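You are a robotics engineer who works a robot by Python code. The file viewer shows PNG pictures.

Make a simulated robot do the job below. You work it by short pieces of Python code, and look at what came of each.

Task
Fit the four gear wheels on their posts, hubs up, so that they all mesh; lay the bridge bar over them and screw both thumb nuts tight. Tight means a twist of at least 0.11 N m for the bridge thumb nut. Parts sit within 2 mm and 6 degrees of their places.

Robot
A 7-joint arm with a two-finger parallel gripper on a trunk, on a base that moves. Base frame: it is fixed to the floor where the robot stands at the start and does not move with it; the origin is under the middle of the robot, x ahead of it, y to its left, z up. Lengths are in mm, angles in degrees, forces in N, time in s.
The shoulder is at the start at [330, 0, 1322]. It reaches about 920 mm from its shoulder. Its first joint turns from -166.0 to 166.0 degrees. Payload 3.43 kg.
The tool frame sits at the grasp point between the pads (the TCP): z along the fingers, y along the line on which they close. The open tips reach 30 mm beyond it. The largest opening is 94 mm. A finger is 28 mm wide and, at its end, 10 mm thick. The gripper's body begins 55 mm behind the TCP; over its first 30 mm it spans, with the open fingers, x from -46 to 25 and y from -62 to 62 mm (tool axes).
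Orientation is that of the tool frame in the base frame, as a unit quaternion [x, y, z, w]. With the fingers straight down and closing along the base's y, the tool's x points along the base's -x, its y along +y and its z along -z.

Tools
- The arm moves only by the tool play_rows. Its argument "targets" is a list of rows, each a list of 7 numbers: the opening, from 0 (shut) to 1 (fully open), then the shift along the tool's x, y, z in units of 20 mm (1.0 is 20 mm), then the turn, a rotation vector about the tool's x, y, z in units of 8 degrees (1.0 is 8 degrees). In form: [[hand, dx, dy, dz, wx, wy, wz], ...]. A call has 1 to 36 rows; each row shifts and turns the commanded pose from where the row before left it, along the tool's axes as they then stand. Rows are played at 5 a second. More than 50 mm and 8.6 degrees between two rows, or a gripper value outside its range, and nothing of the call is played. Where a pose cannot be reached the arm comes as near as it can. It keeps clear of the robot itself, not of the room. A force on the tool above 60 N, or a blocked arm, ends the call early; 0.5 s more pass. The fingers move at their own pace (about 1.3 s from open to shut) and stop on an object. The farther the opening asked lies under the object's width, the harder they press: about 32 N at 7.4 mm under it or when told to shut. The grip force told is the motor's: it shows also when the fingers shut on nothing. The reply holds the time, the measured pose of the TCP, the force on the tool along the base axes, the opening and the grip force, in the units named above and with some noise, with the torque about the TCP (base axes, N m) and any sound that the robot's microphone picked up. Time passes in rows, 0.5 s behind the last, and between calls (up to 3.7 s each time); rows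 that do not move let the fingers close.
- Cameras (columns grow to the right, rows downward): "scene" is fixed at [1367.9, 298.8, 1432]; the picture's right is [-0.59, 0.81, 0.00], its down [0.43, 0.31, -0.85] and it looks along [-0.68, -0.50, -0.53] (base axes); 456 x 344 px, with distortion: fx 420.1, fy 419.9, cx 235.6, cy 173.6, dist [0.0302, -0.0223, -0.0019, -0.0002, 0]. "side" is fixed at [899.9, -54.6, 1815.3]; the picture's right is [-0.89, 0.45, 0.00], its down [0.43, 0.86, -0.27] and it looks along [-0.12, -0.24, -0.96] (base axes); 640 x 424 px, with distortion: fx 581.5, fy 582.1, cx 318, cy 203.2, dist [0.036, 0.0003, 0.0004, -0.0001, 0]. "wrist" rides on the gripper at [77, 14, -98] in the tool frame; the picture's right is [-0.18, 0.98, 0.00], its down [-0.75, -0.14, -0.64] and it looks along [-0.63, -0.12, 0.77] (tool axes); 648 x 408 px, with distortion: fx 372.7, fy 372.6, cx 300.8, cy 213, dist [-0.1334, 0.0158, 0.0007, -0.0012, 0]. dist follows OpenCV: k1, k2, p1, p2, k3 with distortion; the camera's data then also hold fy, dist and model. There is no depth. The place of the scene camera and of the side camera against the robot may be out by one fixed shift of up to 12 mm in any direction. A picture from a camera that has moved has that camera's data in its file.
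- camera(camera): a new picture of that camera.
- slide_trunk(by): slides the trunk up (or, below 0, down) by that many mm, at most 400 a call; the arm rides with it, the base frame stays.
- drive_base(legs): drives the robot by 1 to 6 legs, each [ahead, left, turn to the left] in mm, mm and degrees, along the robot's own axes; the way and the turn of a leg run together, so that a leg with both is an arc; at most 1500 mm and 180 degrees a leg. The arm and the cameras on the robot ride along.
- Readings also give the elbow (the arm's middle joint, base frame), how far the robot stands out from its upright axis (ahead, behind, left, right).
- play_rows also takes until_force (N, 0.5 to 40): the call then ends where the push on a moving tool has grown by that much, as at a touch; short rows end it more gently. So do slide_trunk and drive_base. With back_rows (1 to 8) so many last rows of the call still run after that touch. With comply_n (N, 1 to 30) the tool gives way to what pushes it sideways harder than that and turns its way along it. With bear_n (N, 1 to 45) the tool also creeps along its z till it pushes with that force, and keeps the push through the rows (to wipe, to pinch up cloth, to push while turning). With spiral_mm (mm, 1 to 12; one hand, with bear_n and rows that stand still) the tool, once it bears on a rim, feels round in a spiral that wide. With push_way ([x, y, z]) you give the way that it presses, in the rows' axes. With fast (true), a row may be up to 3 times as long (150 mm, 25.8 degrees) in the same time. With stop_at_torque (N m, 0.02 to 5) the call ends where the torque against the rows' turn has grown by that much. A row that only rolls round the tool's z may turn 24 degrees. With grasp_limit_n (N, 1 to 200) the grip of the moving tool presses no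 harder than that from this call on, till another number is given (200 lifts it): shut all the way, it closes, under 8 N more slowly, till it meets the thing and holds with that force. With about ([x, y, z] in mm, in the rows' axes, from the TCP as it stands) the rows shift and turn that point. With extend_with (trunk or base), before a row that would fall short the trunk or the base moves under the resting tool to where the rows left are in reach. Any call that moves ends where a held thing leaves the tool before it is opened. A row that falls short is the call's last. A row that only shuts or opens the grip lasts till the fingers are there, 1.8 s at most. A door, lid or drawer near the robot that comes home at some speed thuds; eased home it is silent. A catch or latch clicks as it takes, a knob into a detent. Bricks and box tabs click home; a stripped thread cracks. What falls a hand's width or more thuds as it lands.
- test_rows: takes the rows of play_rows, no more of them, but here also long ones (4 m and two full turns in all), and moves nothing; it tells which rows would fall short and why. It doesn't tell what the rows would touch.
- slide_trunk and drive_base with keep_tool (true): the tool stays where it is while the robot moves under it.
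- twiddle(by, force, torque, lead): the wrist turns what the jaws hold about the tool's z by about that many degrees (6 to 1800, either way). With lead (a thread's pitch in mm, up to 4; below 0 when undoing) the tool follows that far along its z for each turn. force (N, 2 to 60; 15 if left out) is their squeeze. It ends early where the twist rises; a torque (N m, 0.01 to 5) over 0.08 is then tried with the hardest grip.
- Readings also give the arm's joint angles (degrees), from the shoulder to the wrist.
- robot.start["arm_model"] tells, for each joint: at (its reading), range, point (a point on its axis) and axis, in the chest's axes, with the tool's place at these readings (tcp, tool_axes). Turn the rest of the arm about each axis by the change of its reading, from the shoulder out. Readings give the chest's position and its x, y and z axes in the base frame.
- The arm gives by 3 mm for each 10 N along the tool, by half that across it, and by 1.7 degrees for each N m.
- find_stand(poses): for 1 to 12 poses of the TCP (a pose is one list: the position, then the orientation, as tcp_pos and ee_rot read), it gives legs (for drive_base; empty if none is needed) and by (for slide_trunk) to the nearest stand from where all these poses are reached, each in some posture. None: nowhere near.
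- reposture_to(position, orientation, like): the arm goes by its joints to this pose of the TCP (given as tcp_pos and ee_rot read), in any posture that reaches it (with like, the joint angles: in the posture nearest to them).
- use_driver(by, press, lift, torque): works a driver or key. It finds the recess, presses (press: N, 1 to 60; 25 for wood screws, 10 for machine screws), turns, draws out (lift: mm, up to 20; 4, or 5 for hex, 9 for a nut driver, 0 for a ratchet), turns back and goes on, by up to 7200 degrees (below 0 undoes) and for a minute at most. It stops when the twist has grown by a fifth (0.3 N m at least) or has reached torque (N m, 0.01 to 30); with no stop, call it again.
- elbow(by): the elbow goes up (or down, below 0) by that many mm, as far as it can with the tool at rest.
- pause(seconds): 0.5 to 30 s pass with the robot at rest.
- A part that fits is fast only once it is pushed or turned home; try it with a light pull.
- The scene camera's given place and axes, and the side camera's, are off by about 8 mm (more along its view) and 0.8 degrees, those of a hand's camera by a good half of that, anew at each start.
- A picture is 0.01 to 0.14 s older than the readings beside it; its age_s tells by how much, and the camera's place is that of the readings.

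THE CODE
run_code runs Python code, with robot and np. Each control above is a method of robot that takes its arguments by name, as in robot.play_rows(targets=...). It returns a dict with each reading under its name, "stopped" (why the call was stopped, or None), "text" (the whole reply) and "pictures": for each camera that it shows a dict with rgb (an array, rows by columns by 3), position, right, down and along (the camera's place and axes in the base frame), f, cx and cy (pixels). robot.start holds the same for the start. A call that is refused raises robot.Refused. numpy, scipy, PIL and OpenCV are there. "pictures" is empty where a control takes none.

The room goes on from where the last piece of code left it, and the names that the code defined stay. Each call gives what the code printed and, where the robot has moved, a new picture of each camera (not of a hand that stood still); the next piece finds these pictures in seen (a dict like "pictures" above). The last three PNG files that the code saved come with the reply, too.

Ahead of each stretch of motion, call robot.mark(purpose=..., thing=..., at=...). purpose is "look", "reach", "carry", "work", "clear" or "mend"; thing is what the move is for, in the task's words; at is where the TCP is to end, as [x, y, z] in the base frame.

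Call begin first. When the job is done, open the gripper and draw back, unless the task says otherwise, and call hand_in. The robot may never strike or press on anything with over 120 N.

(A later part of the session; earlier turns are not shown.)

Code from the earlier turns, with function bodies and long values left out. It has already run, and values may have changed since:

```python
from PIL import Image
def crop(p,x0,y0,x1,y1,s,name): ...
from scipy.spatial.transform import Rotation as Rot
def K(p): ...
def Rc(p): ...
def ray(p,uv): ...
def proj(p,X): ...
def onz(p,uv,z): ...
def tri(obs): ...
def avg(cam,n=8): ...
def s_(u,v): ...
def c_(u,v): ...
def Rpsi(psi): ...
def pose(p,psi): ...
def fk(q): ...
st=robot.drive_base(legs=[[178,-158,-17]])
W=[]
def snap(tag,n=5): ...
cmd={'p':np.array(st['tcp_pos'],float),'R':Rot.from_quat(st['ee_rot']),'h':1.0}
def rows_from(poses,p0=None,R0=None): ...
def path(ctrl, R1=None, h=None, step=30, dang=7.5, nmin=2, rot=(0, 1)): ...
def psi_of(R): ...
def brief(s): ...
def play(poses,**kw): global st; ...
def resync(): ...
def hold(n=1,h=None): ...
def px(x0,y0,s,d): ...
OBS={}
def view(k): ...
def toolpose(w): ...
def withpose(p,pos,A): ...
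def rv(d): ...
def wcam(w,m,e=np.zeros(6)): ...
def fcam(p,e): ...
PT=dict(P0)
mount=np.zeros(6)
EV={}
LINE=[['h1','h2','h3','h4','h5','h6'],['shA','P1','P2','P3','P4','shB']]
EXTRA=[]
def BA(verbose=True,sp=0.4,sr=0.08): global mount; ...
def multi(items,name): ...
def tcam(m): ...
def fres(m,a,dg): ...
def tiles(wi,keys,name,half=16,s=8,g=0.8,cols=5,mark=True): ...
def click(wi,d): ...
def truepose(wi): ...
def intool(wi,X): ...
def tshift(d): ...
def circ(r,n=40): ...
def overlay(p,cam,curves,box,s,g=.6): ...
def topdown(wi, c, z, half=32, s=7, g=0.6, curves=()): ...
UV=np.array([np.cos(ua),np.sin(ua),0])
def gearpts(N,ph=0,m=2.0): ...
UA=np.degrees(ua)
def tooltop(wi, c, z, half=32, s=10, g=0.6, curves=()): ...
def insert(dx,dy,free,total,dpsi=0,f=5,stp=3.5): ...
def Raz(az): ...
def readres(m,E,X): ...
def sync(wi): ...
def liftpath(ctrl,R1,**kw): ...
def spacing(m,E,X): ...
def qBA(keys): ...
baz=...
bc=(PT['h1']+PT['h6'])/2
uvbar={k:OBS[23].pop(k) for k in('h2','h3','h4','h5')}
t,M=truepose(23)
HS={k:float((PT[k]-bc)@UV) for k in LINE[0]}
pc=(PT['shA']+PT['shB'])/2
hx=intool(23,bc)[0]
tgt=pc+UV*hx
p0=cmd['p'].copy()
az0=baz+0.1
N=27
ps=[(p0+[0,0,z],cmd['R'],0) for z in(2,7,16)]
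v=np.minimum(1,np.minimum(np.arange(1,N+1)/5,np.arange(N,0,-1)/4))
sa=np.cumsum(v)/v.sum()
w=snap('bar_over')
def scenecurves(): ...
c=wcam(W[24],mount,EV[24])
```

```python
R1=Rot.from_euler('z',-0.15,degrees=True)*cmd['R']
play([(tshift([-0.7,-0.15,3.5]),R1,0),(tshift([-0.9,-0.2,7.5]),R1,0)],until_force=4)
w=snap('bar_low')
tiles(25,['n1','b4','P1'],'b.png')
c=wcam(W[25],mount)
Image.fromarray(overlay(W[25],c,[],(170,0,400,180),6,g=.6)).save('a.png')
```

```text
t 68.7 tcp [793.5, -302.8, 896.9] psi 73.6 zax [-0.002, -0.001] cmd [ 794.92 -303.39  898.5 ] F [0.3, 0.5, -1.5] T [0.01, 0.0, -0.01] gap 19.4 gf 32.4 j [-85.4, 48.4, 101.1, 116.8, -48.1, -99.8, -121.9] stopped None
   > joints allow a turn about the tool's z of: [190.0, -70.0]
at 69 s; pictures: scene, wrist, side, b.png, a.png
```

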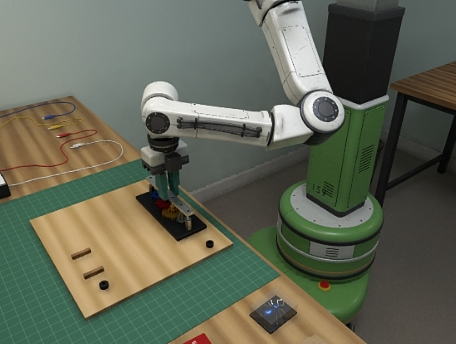

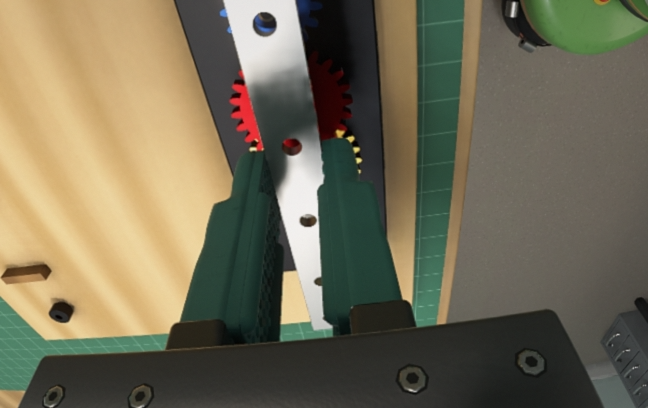

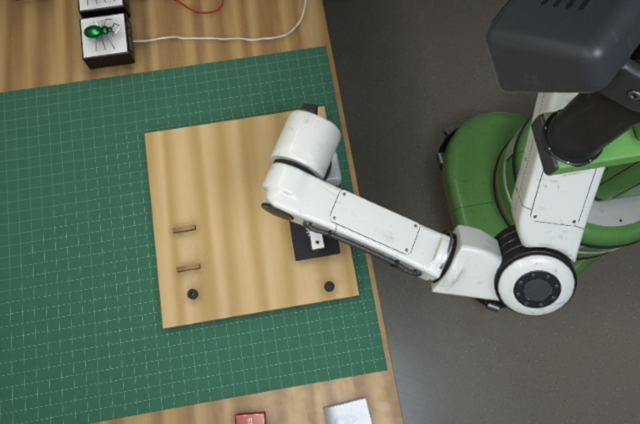

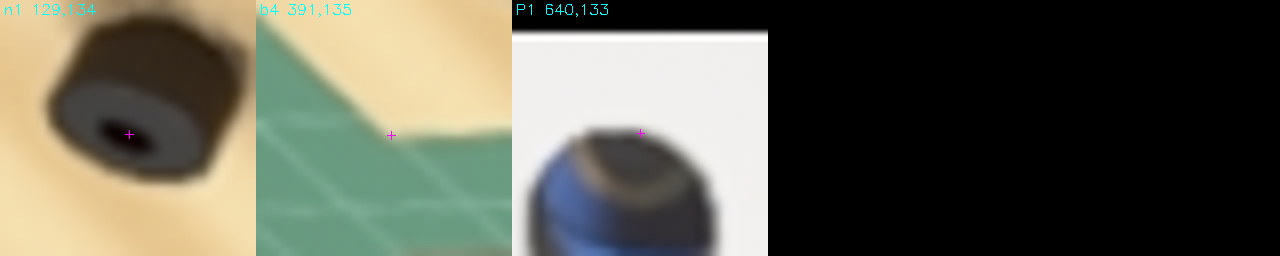

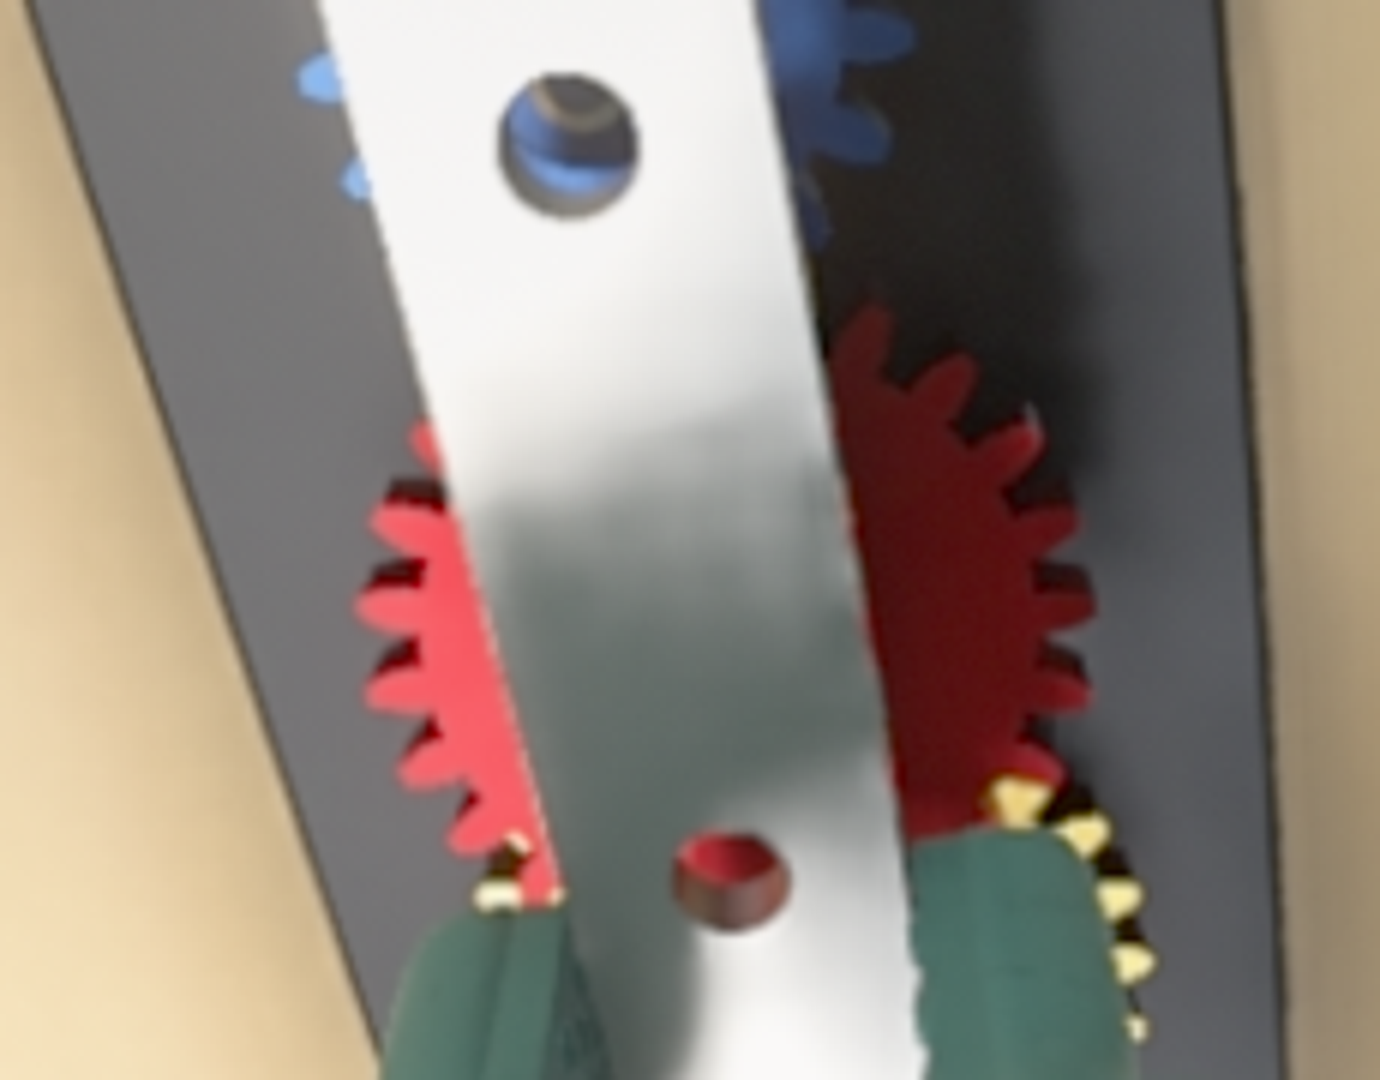

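```python
click(25,{'n1':(127,137),'b4':(392,141),'P1':(641,138)})
PT['g2']=PT['c2']+[0,0,6]
def midobs(wi,a,b):
    c=wcam(W[wi],mount,EV.get(wi,np.zeros(6)));q=px(170,0,6,{'a':a,'b':b});A,B=onz(c,q['a'],PT['g2'][2]),onz(c,q['b'],PT['g2'][2]);print(np.linalg.norm(A-B));OBS[wi]['g2']=proj(c,(A+B)/2)
midobs(24,(389,580),(1098,579));midobs(25,(357,606),(1097,606))
EXTRA.append(lambda m,E,X:(X['g2']-X['c2']-[0,0,6])/0.15)
qBA(['g2'])
for wi in(24,25):
    print([(k,intool(wi,PT[k])) for k in('sA','P1','P2','P3','P4','sB')])
BH={k:np.array([1.45+HS[k],0.0024*HS[k],24.85+0.0025*HS[k]]) for k in HS};print(BH)
```

```text
51.12454690397946
51.28502791033197
mount [ 1.68  0.41  9.64  0.05  0.33 -0.53] +- [0.22 0.18 0.33 0.05 0.06 0.06]
24 [ 1.02  0.81 -0.07 -0.01 -0.01 -0.14] rms 0.12 {}
25 [-0.1  -0.06  0.21  0.01  0.05 -0.03] rms 0.98 {'P1': [0.0, -0.8], 'g2': [-0.1, 2.6]}
g2 [ 789.51 -320.69  838.33] [0.23 0.39 0.44]
[('sA', array([89.45,  0.55, 42.37])), ('P1', array([56.84,  0.37, 50.  ])), ('P2', array([15.82,  0.27, 50.05])), ('P3', array([-18.44,   0.08,  50.04])), ('P4', array([-56.65,  -0.02,  50.  ])), ('sB', array([-86.45,  -0.09,  42.23]))]
[('sA', array([89.49, -0.57, 35.38])), ('P1', array([56.87, -0.73, 42.99])), ('P2', array([15.85, -0.81, 43.02])), ('P3', array([-18.41,  -0.99,  43.  ])), ('P4', array([-56.62,  -1.07,  42.93])), ('sB', array([-86.41,  -1.13,  35.14]))]
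{'h1': array([-86.49,  -0.21,  24.63]), 'h2': array([-56.72,  -0.14,  24.7 ]), 'h3': array([-18.57,  -0.05,  24.8 ]), 'h4': array([15.61,  0.03, 24.89]), 'h5': array([56.8 ,  0.13, 24.99]), 'h6': array([89.39,  0.21, 25.07])}
at 69 s; pictures: none, as the robot has not moved
```

```python
PT['g2']=PT['c2']+[0,0,6]
midobs(24,(398,662),(1098,579));midobs(25,(366,694),(1097,606))
qBA(['g2','c2'])
for wi in(24,25):
    print([(k,intool(wi,PT[k])) for k in('sA','P1','P2','P3','P4','sB')])
```

```text
51.69893990777844
52.01922433989047
mount [ 1.87  0.55  9.45  0.1   0.32 -0.53] +- [0.21 0.18 0.32 0.05 0.06 0.06]
24 [ 0.46  0.15 -0.24 -0.02 -0.05 -0.05] rms 0.06 {}
25 [-0.05  0.15 -0.17 -0.02  0.04 -0.02] rms 0.13 {}
g2 [ 790.14 -319.02  839.14] [0.19 0.22 0.4 ]
c2 [ 790.07 -318.97  833.14] [0.17 0.19 0.38]
[('sA', array([88.43,  0.3 , 41.85])), ('P1', array([55.86,  0.11, 49.52])), ('P2', array([14.72, -0.15, 49.49])), ('P3', array([-19.47,  -0.36,  49.51])), ('P4', array([-57.65,  -0.53,  49.47])), ('sB', array([-87.44,  -0.66,  41.71]))]
[('sA', array([89.45, -0.61, 34.69])), ('P1', array([56.87, -0.74, 42.33])), ('P2', array([15.73, -0.92, 42.26])), ('P3', array([-18.46,  -1.07,  42.24])), ('P4', array([-56.64,  -1.16,  42.16])), ('sB', array([-86.42,  -1.24,  34.37]))]
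at 69 s; pictures: none, as the robot has not moved
```

```python
a=tshift([0,-0.8,1.5]);b=tshift([0,-0.8,18.2])
ps=[(tshift([0,-0.7,0.5]),cmd['R'],0),(a,cmd['R'],0)]+[(a+(b-a)*i/7,cmd['R'],0) for i in range(1,8)]
play(ps,until_force=6)
w=snap('bar_in');crop(w,0,0,648,408,2,'a.png')
tiles(26,['n1','b4','P1'],'b.png')
sc1=avg('scene',8);multi([(sc1,(125,160,215,250),11,.7)],'c.png')
```

```text
t 70.9 tcp [794.1, -303.9, 880.4] psi 73.7 zax [0.001, -0.004] cmd [ 795.68 -303.62  880.3 ] F [0.0, 0.4, 3.4] T [0.21, -0.04, 0.02] gap 19.4 gf 31.9 j [-85.8, 47.5, 102.6, 114.8, -46.7, -97.8, -120.8] stopped None
   > joints allow a turn about the tool's z of: [190.0, -80.0]
at 71 s; pictures: scene, wrist, side, a.png, b.png, c.png
```

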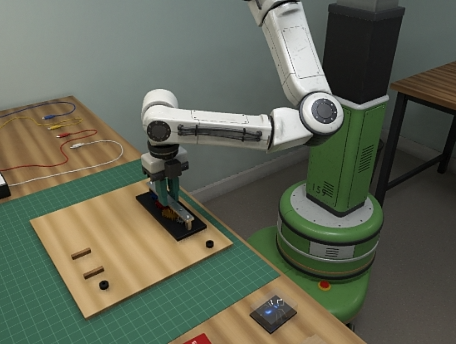

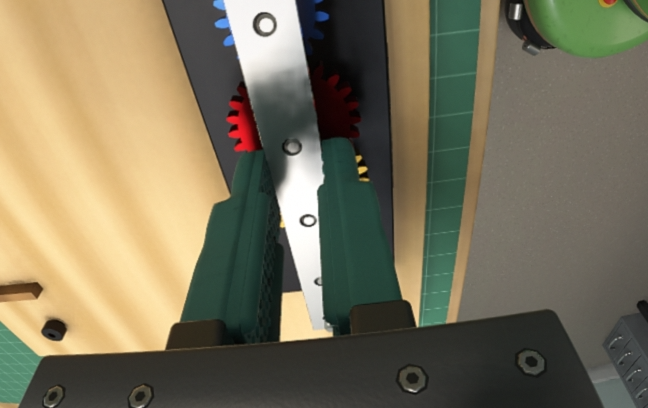

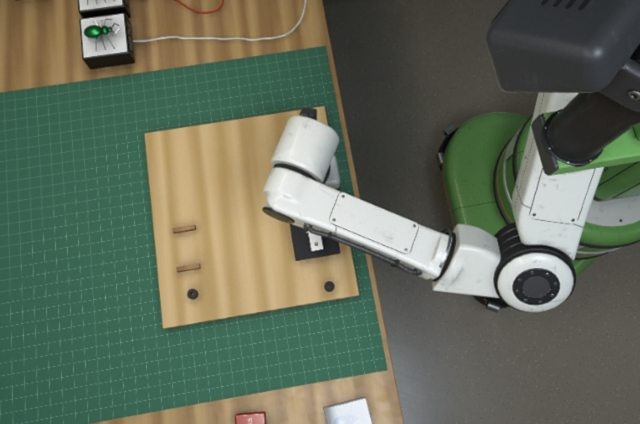

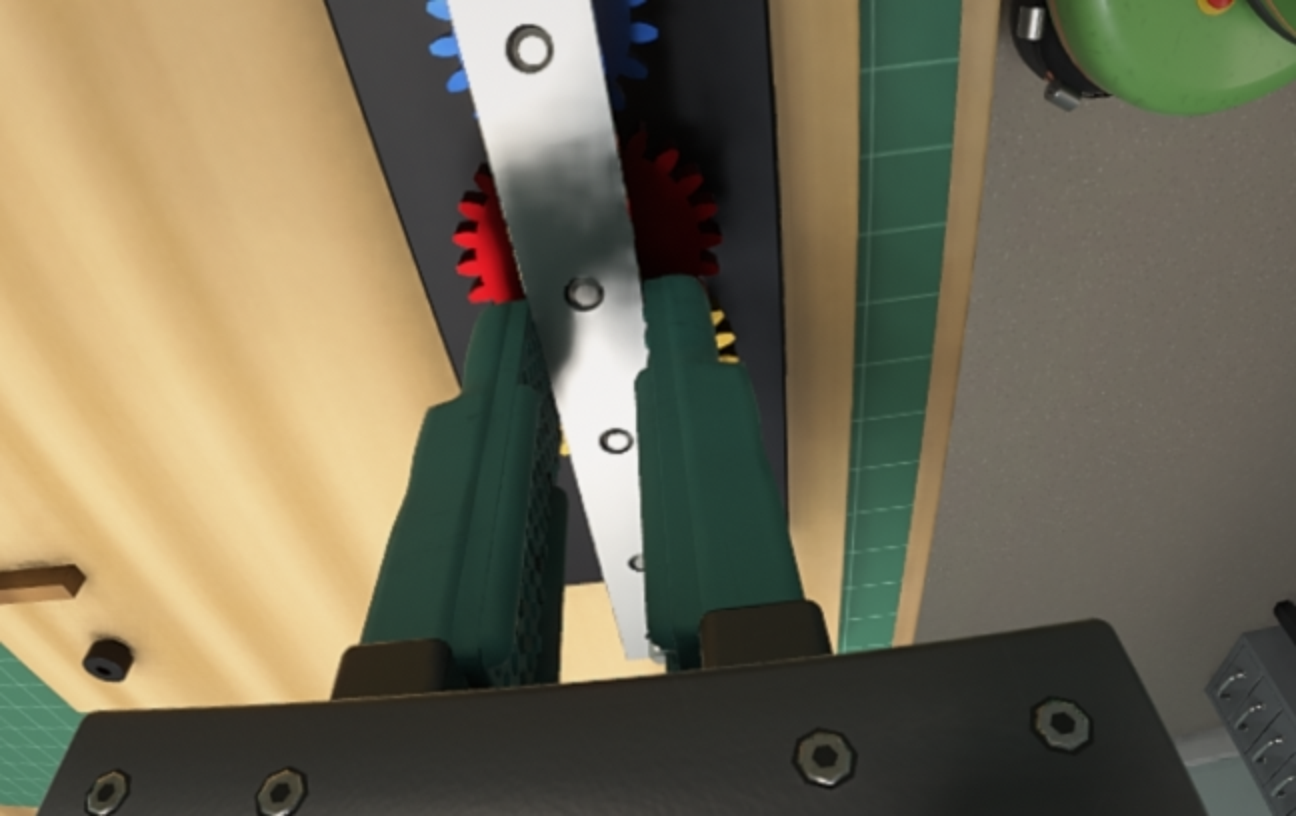

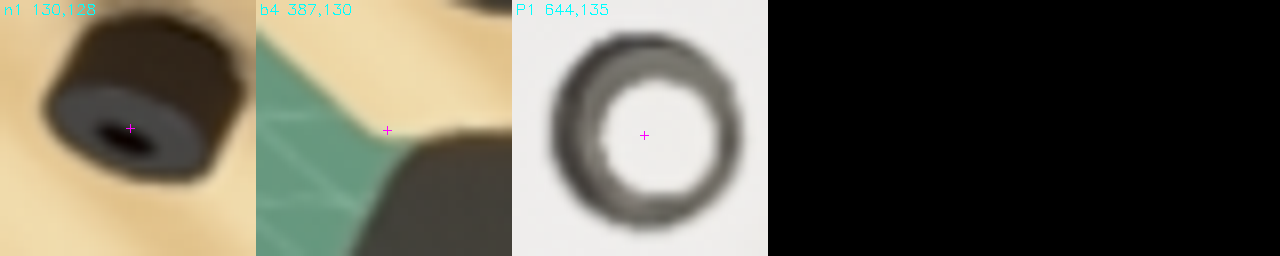

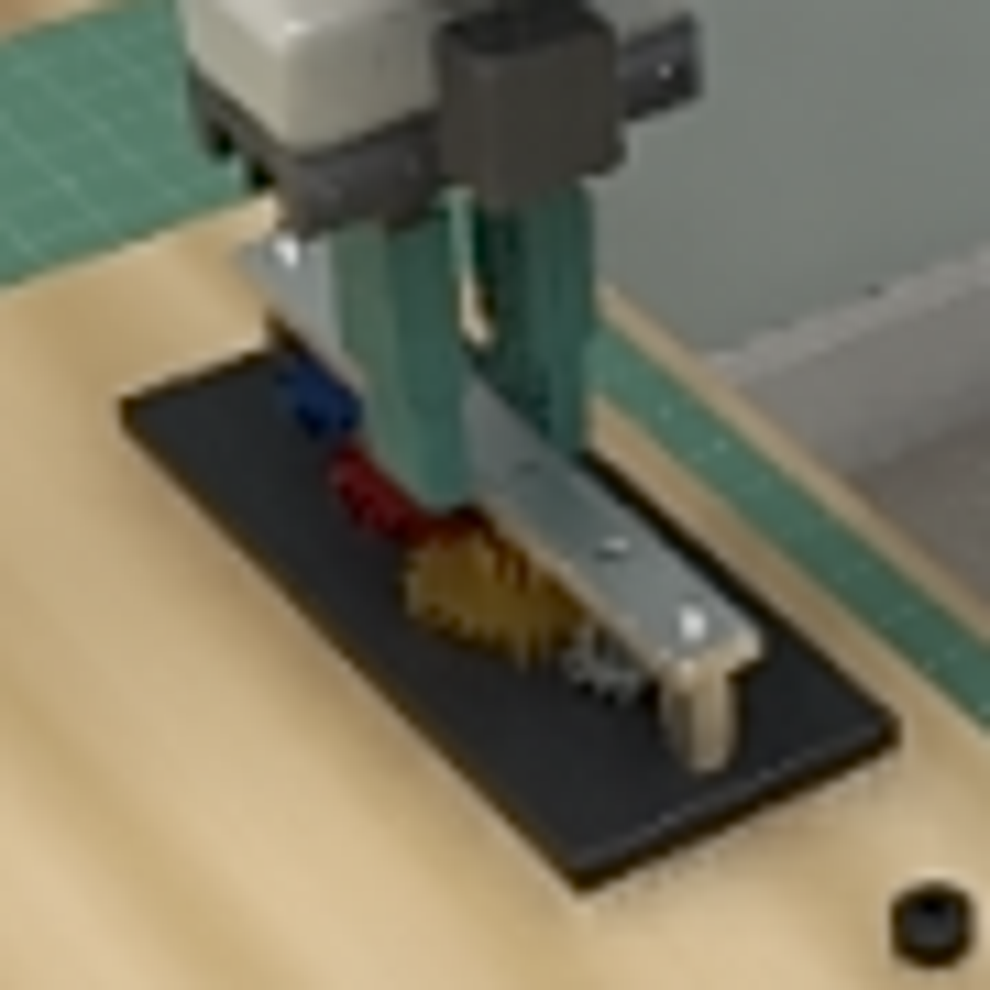

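```python
click(26,{'n1':(125,140),'b4':(377,140),'P1':(659,137)})
qBA(['n2','sB'])
t,M=truepose(26);print(t-cmd['p'],intool(26,PT['P1']),intool(26,PT['shA']),intool(26,PT['shB']));cmd['p']=t-[0,0,1]
robot.mark(purpose='clear',thing='bridge bar',at=list(cmd['p']+[0,0,30]))
play(hold(1,h=0.36))
tgt=PT['n2']+[0,0,42]
robot.mark(purpose='reach',thing='first thumb nut',at=list(PT['n2']+[0,0,22]))
ps=path([cmd['p']+[0,0,55],cmd['p']+[15,50,45],tgt+[0,0,70],tgt],Raz(180))
print(np.array([p[0] for p in ps]))
play(ps)
w=snap('n2_near');crop(w,0,0,648,408,2,'a.png')
tiles(27,['n2','n1','b3','b4','p3','p4'],'b.png',g=.5)
```

```text
mount [ 1.89  0.48  9.41  0.08  0.33 -0.54] +- [0.2  0.17 0.31 0.05 0.06 0.06]
25 [-0.13  0.2  -0.12 -0.01  0.01 -0.03] rms 0.14 {}
26 [ 0.42 -0.1  -0.74 -0.03  0.1   0.08] rms 0.13 {}
n2 [ 828.31 -151.38  822.45] [0.36 0.24 0.5 ]
sB [ 819.01 -220.96  862.71] [0.19 0.18 0.34]
[-1.27 -0.62  0.44] [56.37  0.23 25.96] [88.92  0.3  31.64] [-86.94  -0.16  30.91]
t 72.1 tcp [794.3, -303.9, 880.0] psi 73.7 zax [0.001, -0.004] cmd [ 794.42 -304.24  879.74] F [-0.2, 1.0, -0.3] T [-0.03, 0.01, -0.02] gap 34.3 gf 0.0 j [-85.9, 47.5, 102.6, 114.8, -46.7, -97.8, -120.7] stopped None
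   > mean force: [-0.15, 0.01, 0.35]
   > joints allow a turn about the tool's z of: [200.0, -70.0]
[[ 794.7  -303.26  891.08]
 [ 797.61 -292.52  910.45]
 [ 803.88 -267.2   921.17]
 [ 810.23 -239.53  923.14]
 [ 816.23 -211.85  920.22]
 [ 821.74 -185.15  912.12]
 [ 826.23 -162.38  895.96]
 [ 828.1  -152.5   875.77]
 [ 828.31 -151.38  864.45]]
t 74.3 tcp [828.1, -151.7, 863.8] psi 73.5 zax [0.004, 0.001] cmd [ 828.31 -151.38  864.45] F [-0.3, 0.2, 0.4] T [-0.01, -0.05, 0.02] gap 34.3 gf 0.0 j [-99.6, 53.9, 101.3, 103.1, -52.3, -88.6, -97.6] stopped None
   > joints allow a turn about the tool's z of: [210.0, -120.0]
at 74 s; pictures: scene, wrist, side, a.png, b.png
```

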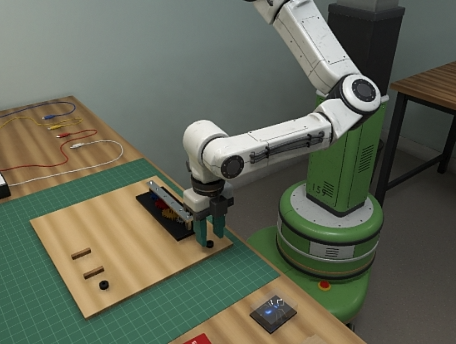

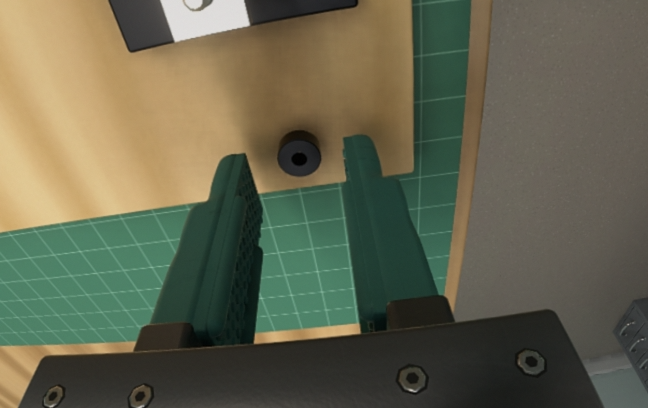

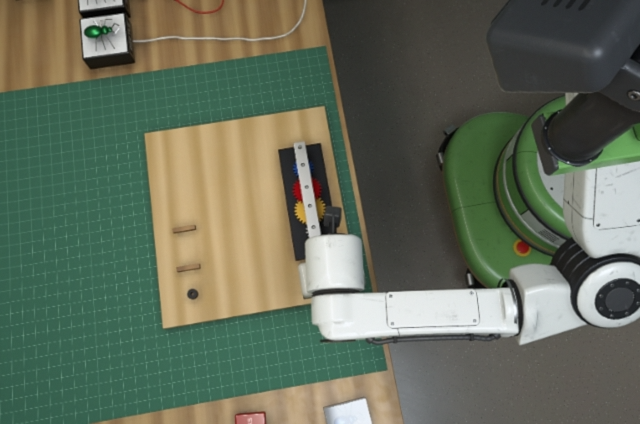

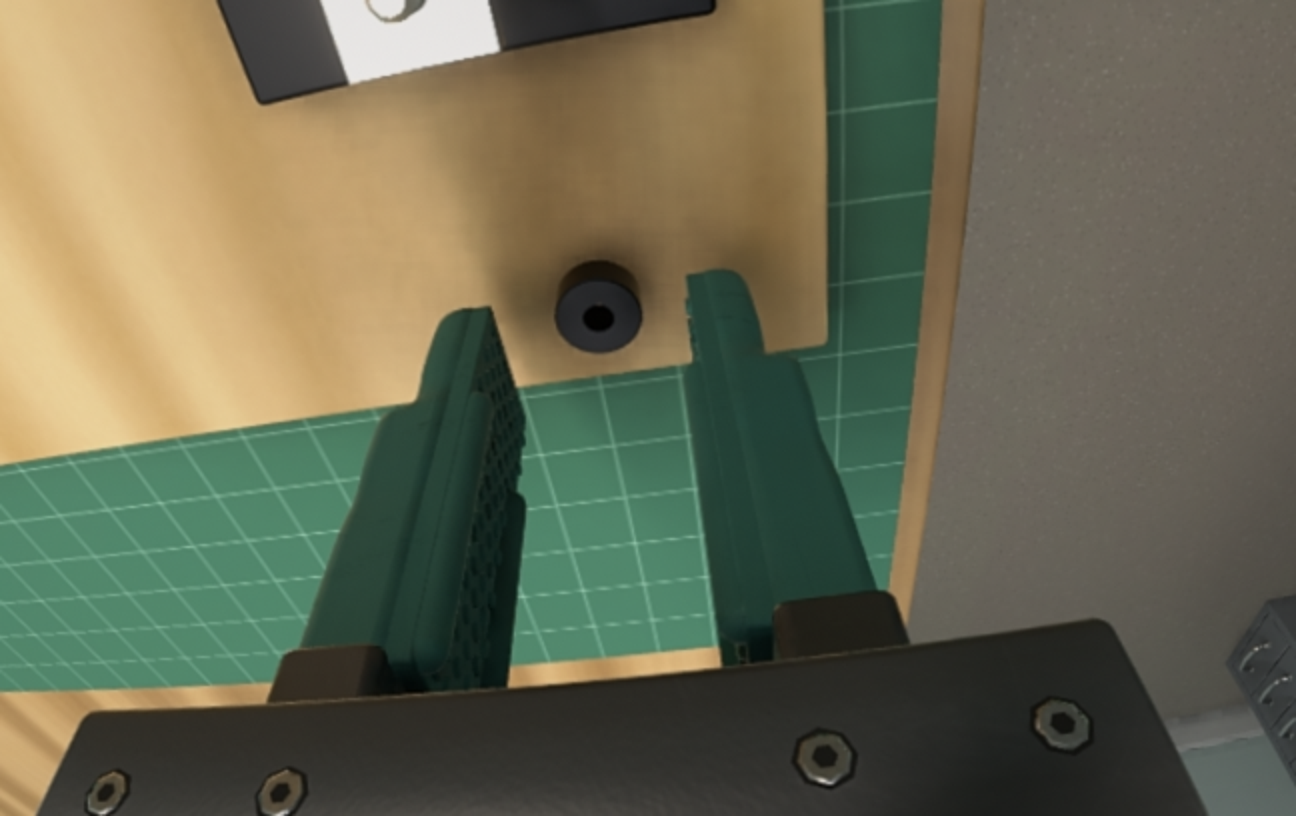

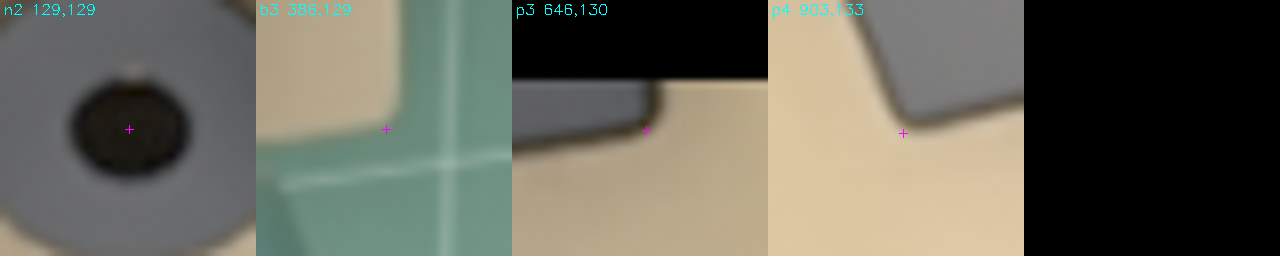

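```python
click(27,{'n2':(130,129),'p3':(655,130),'p4':(906,130),'b3':(396,126)})
qBA(['n2','sB'])
t,M=truepose(27);print(t-cmd['p'],intool(27,PT['n2']));cmd['p']=t.copy()
play(path([PT['n2']+[0,0,22.7]],h=0.30,step=6),until_force=4)
if st['stopped'] is None:
    play(hold(1,h=0.0))
w=snap('n2_grip');crop(w,0,0,648,408,2,'a.png')
tiles(28,['n2','b3','p3','p4'],'b.png',g=.5)
Image.fromarray(topdown(27,PT['n2'],PT['n2'][2],half=16,s=20,g=.5,curves=[circ(9),circ(3)])).save('c.png')
```

```text
mount [ 1.86  0.47  9.48  0.08  0.32 -0.54] +- [0.18 0.16 0.3  0.05 0.06 0.06]
26 [ 0.4  -0.16 -0.76 -0.03  0.11  0.08] rms 0.13 {}
27 [ 0.19 -0.12 -0.12  0.03 -0.02  0.05] rms 0.10 {}
n2 [ 828.37 -151.48  822.48] [0.24 0.22 0.38]
sB [ 818.99 -221.01  862.67] [0.17 0.16 0.33]
[-0.2   0.49 -0.67] [ 0.57 -0.28 41.3 ]
t 75.8 tcp [829.1, -152.3, 845.1] psi 73.5 zax [0.004, 0.001] cmd [ 828.37 -151.48  845.18] F [0.4, -0.2, 1.3] T [0.03, -0.01, -0.02] gap 28.3 gf 0.0 j [-99.5, 52.5, 102.4, 100.9, -50.8, -86.8, -96.6] stopped None
   > joints allow a turn about the tool's z of: [220.0, -120.0]
t 76.8 tcp [828.7, -152.5, 845.4] psi 73.5 zax [0.004, 0.001] cmd [ 828.37 -151.48  845.18] F [-1.4, 0.0, 1.0] T [0.0, 0.0, 0.0] gap 16.8 gf 32.4 j [-99.6, 52.6, 102.4, 101.1, -50.8, -86.9, -96.7] stopped None
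   > mean force: [0.06, -0.16, 0.22]
   > joints allow a turn about the tool's z of: [220.0, -120.0]
at 77 s; pictures: scene, wrist, side, a.png, b.png, c.png
```

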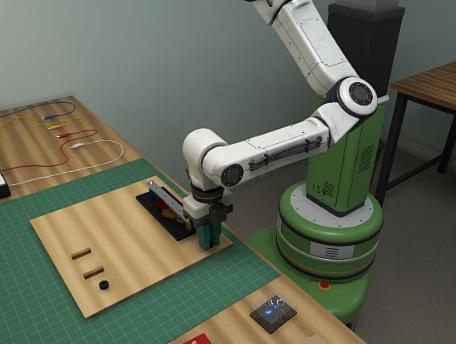

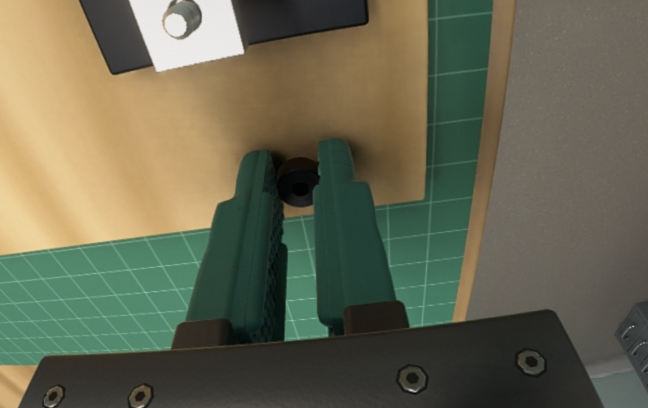

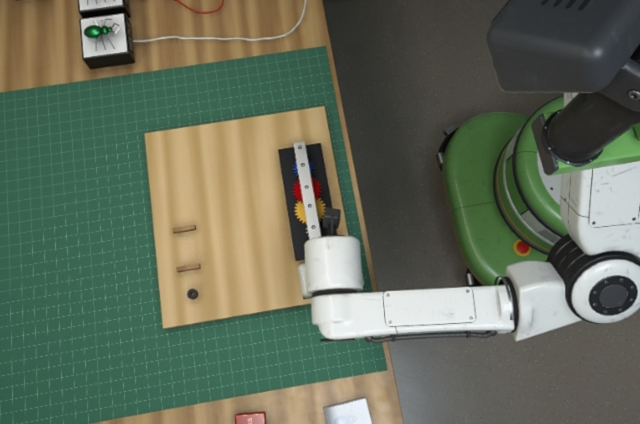

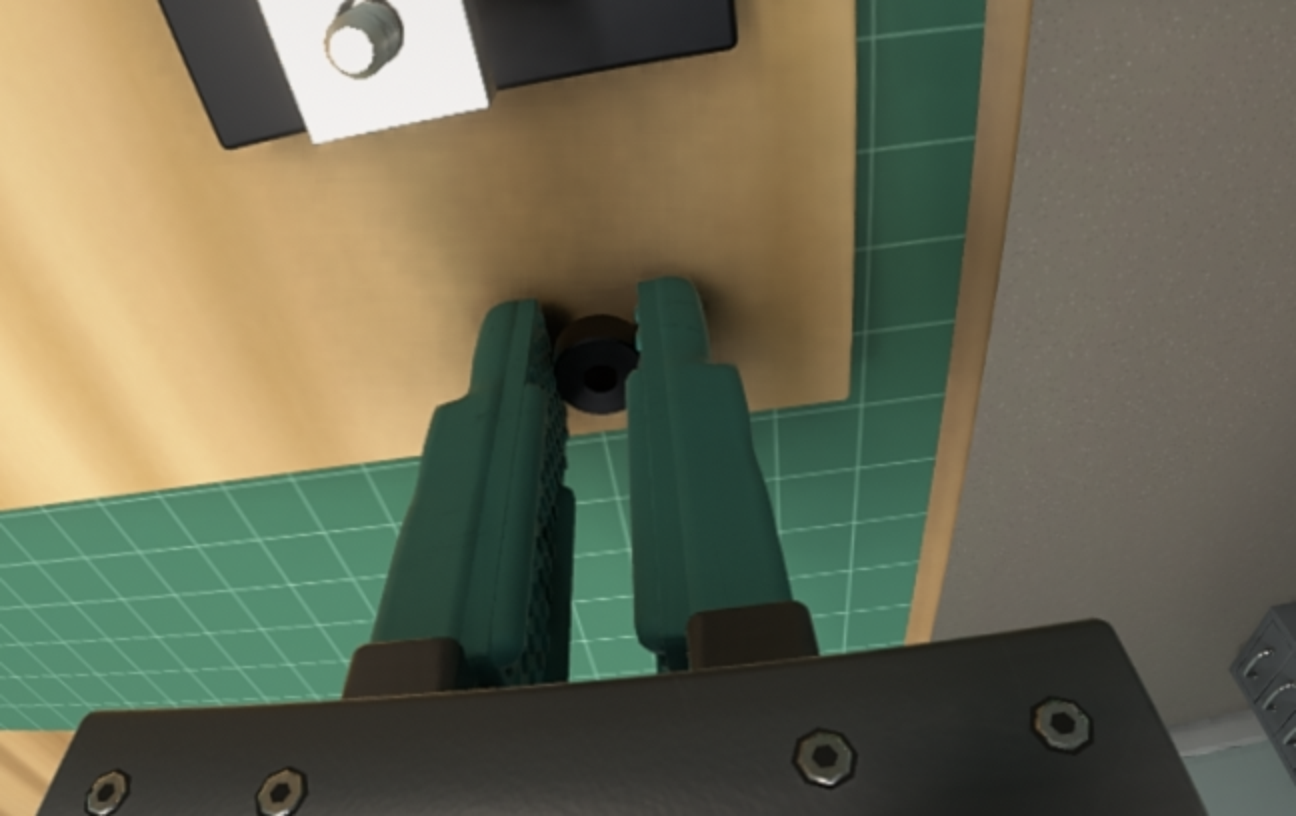

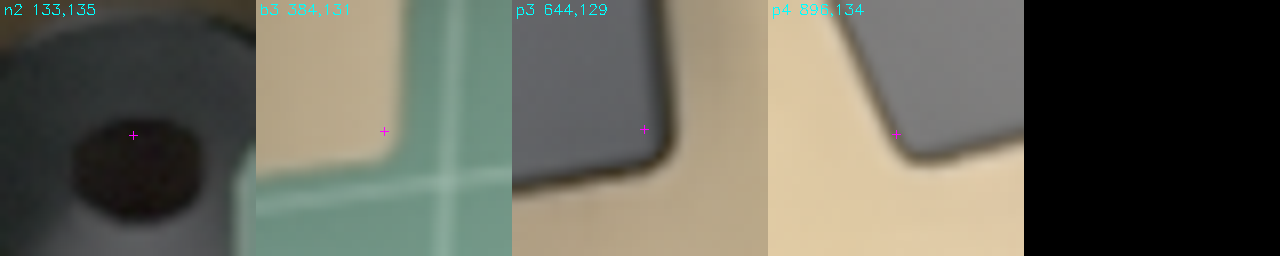

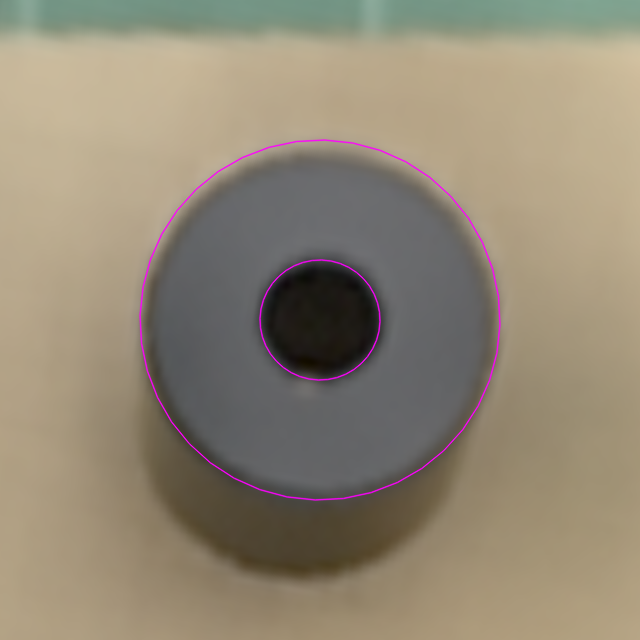

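```python
click(28,{'n2':(138,170),'p3':(670,168),'p4':(911,166),'b3':(392,160)})
OBS[28].update(px(0,0,2,{'sB':(350,48.5)}));uvn=OBS[28].pop('n2')
qBA(['n2','sB'])
a=intool(28,PT['n2']);hn=onz(tcam(mount),uvn,a[2]);print(a,hn,truepose(28)[0]-cmd['p'])
R1=Raz(180)
tgt=PT['sB']-R1.apply([hn[0],hn[1],0]);tgt[2]=PT['sB'][2]+hn[2]+11+20
robot.mark(purpose='carry',thing='first thumb nut',at=[tgt[0],tgt[1],895])
ps=liftpath([cmd['p']+[0,0,70],tgt+[5,20,20],tgt],R1,step=22);print(np.array([p[0] for p in ps]))
play(ps)
w=snap('n2_over');crop(w,0,0,648,408,2,'a.png')
tiles(29,['sB','P4','P3','n1','b3','p3','p4','b4'],'b.png',g=.7)
```

```text
mount [ 1.85  0.58  9.39  0.12  0.35 -0.54] +- [0.17 0.15 0.3  0.05 0.05 0.06]
27 [ 0.19  0.03 -0.15  0.01 -0.04  0.01] rms 0.16 {}
28 [ 0.07 -1.05 -1.07 -0.06 -0.11  0.03] rms 0.26 {}
n2 [ 828.35 -151.4   822.58] [0.22 0.21 0.38]
sB [ 819.04 -220.98  862.82] [0.15 0.15 0.32]
[-1.17  0.26 22.96] [-1.24 -0.17 22.96] [-0.21 -1.1   0.35]
[[ 828.37 -151.48  847.18]
 [ 828.37 -151.48  852.18]
 [ 828.35 -151.73  859.62]
 [ 828.14 -153.8   874.34]
 [ 827.52 -159.82  891.89]
 [ 826.41 -170.05  907.31]
 [ 824.69 -184.45  918.82]
 [ 822.27 -202.    923.96]
 [ 819.83 -216.23  921.08]
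 [ 818.52 -222.12  916.78]]
t 79.3 tcp [818.6, -222.8, 917.3] psi 73.5 zax [0.004, 0.001] cmd [ 818.52 -222.12  916.78] F [0.3, 0.2, -0.6] T [0.01, 0.01, 0.02] gap 16.8 gf 31.9 j [-92.6, 53.7, 97.6, 113.4, -53.5, -97.8, -110.7] stopped None
   > joints allow a turn about the tool's z of: [180.0, -80.0]
at 79 s; pictures: scene, wrist, side, a.png, b.png
```

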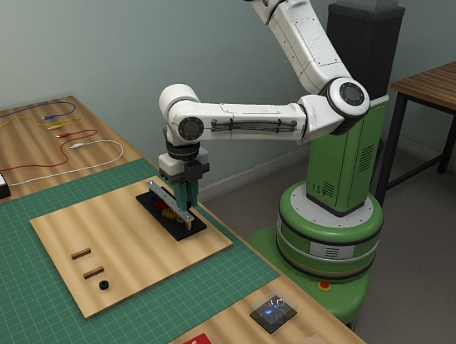

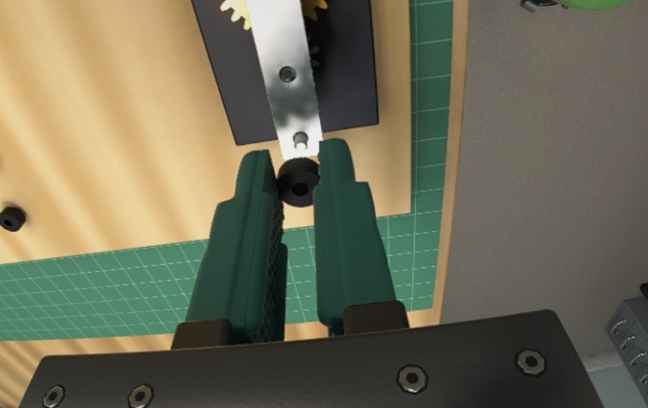

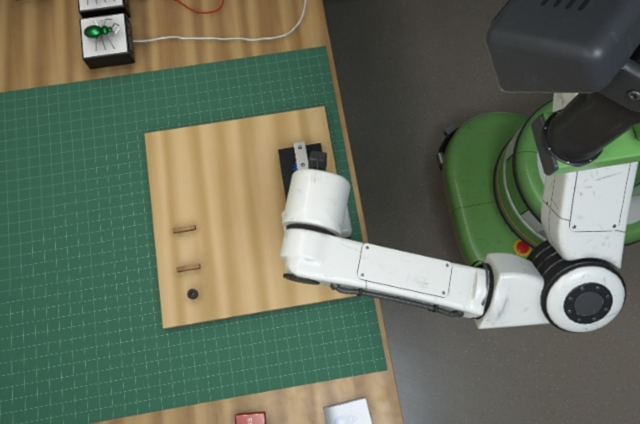

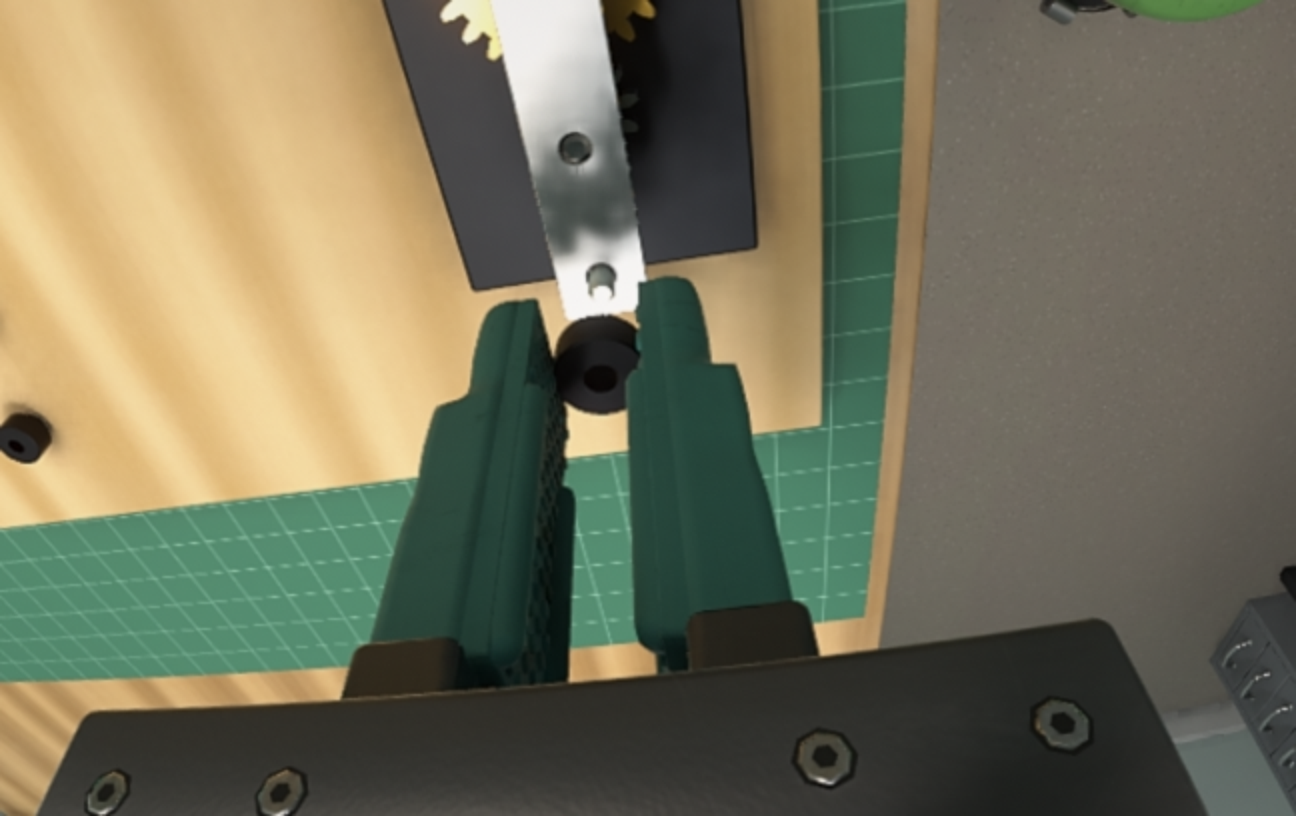

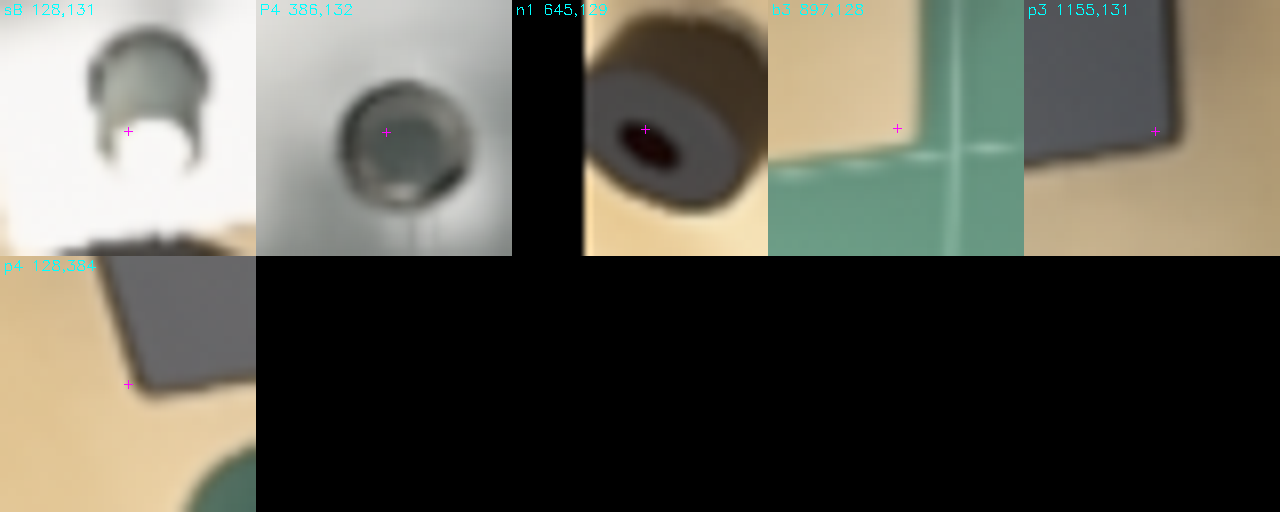

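```python
click(29,{'sB':(150,151),'P4':(405,147),'n1':(650,146),'b3':(917,142),'p3':(1180,143),'p4':(146,399)})
qBA(['sB','n1'])
t,M=truepose(29);a=intool(29,PT['sB']);print(t-cmd['p'],a,hn);d=a-hn
if np.hypot(*d[:2])<2:
    insert(d[0],d[1],14,d[2]-11+4,f=3,stp=1.8)
    w=snap('n2_touch');crop(w,150,20,450,280,4,'a.png')
    tiles(30,['P4','P3','n1','b3','p3','p4'],'b.png',g=.7)
```

```text
mount [ 1.83  0.59  9.39  0.13  0.36 -0.53] +- [0.17 0.15 0.29 0.04 0.05 0.06]
28 [-0.03 -1.05 -0.99 -0.07 -0.08  0.05] rms 0.25 {}
29 [ 0.87 -0.81 -1.35 -0.02  0.   -0.08] rms 0.19 {}
sB [ 819.   -220.97  862.86] [0.15 0.14 0.32]
n1 [1044.77 -242.48  822.32] [0.27 0.28 0.41]
[-0.    0.28  0.03] [-0.82 -0.05 53.95] [-1.24 -0.17 22.96]
t 81.5 tcp [818.3, -222.1, 895.0] psi 73.5 zax [0.002, 0.001] cmd [ 818.29 -222.49  892.79] F [-0.5, 0.0, 2.0] T [0.04, 0.01, -0.02] gap 16.8 gf 31.9 j [-93.0, 52.9, 100.1, 111.2, -51.9, -95.0, -109.9] stopped stopped in row 8: the force on the tool changed by as much as was asked; the commanded pose now lies on the row's line, as far along as the tool got
   > joints allow a turn about the tool's z of: [190.0, -80.0]
   > stopped in row 8: the force on the tool changed by as much as was asked; the commanded pose now lies on the row's line, as far along as the tool got
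at 82 s; pictures: scene, wrist, side, a.png, b.png
```

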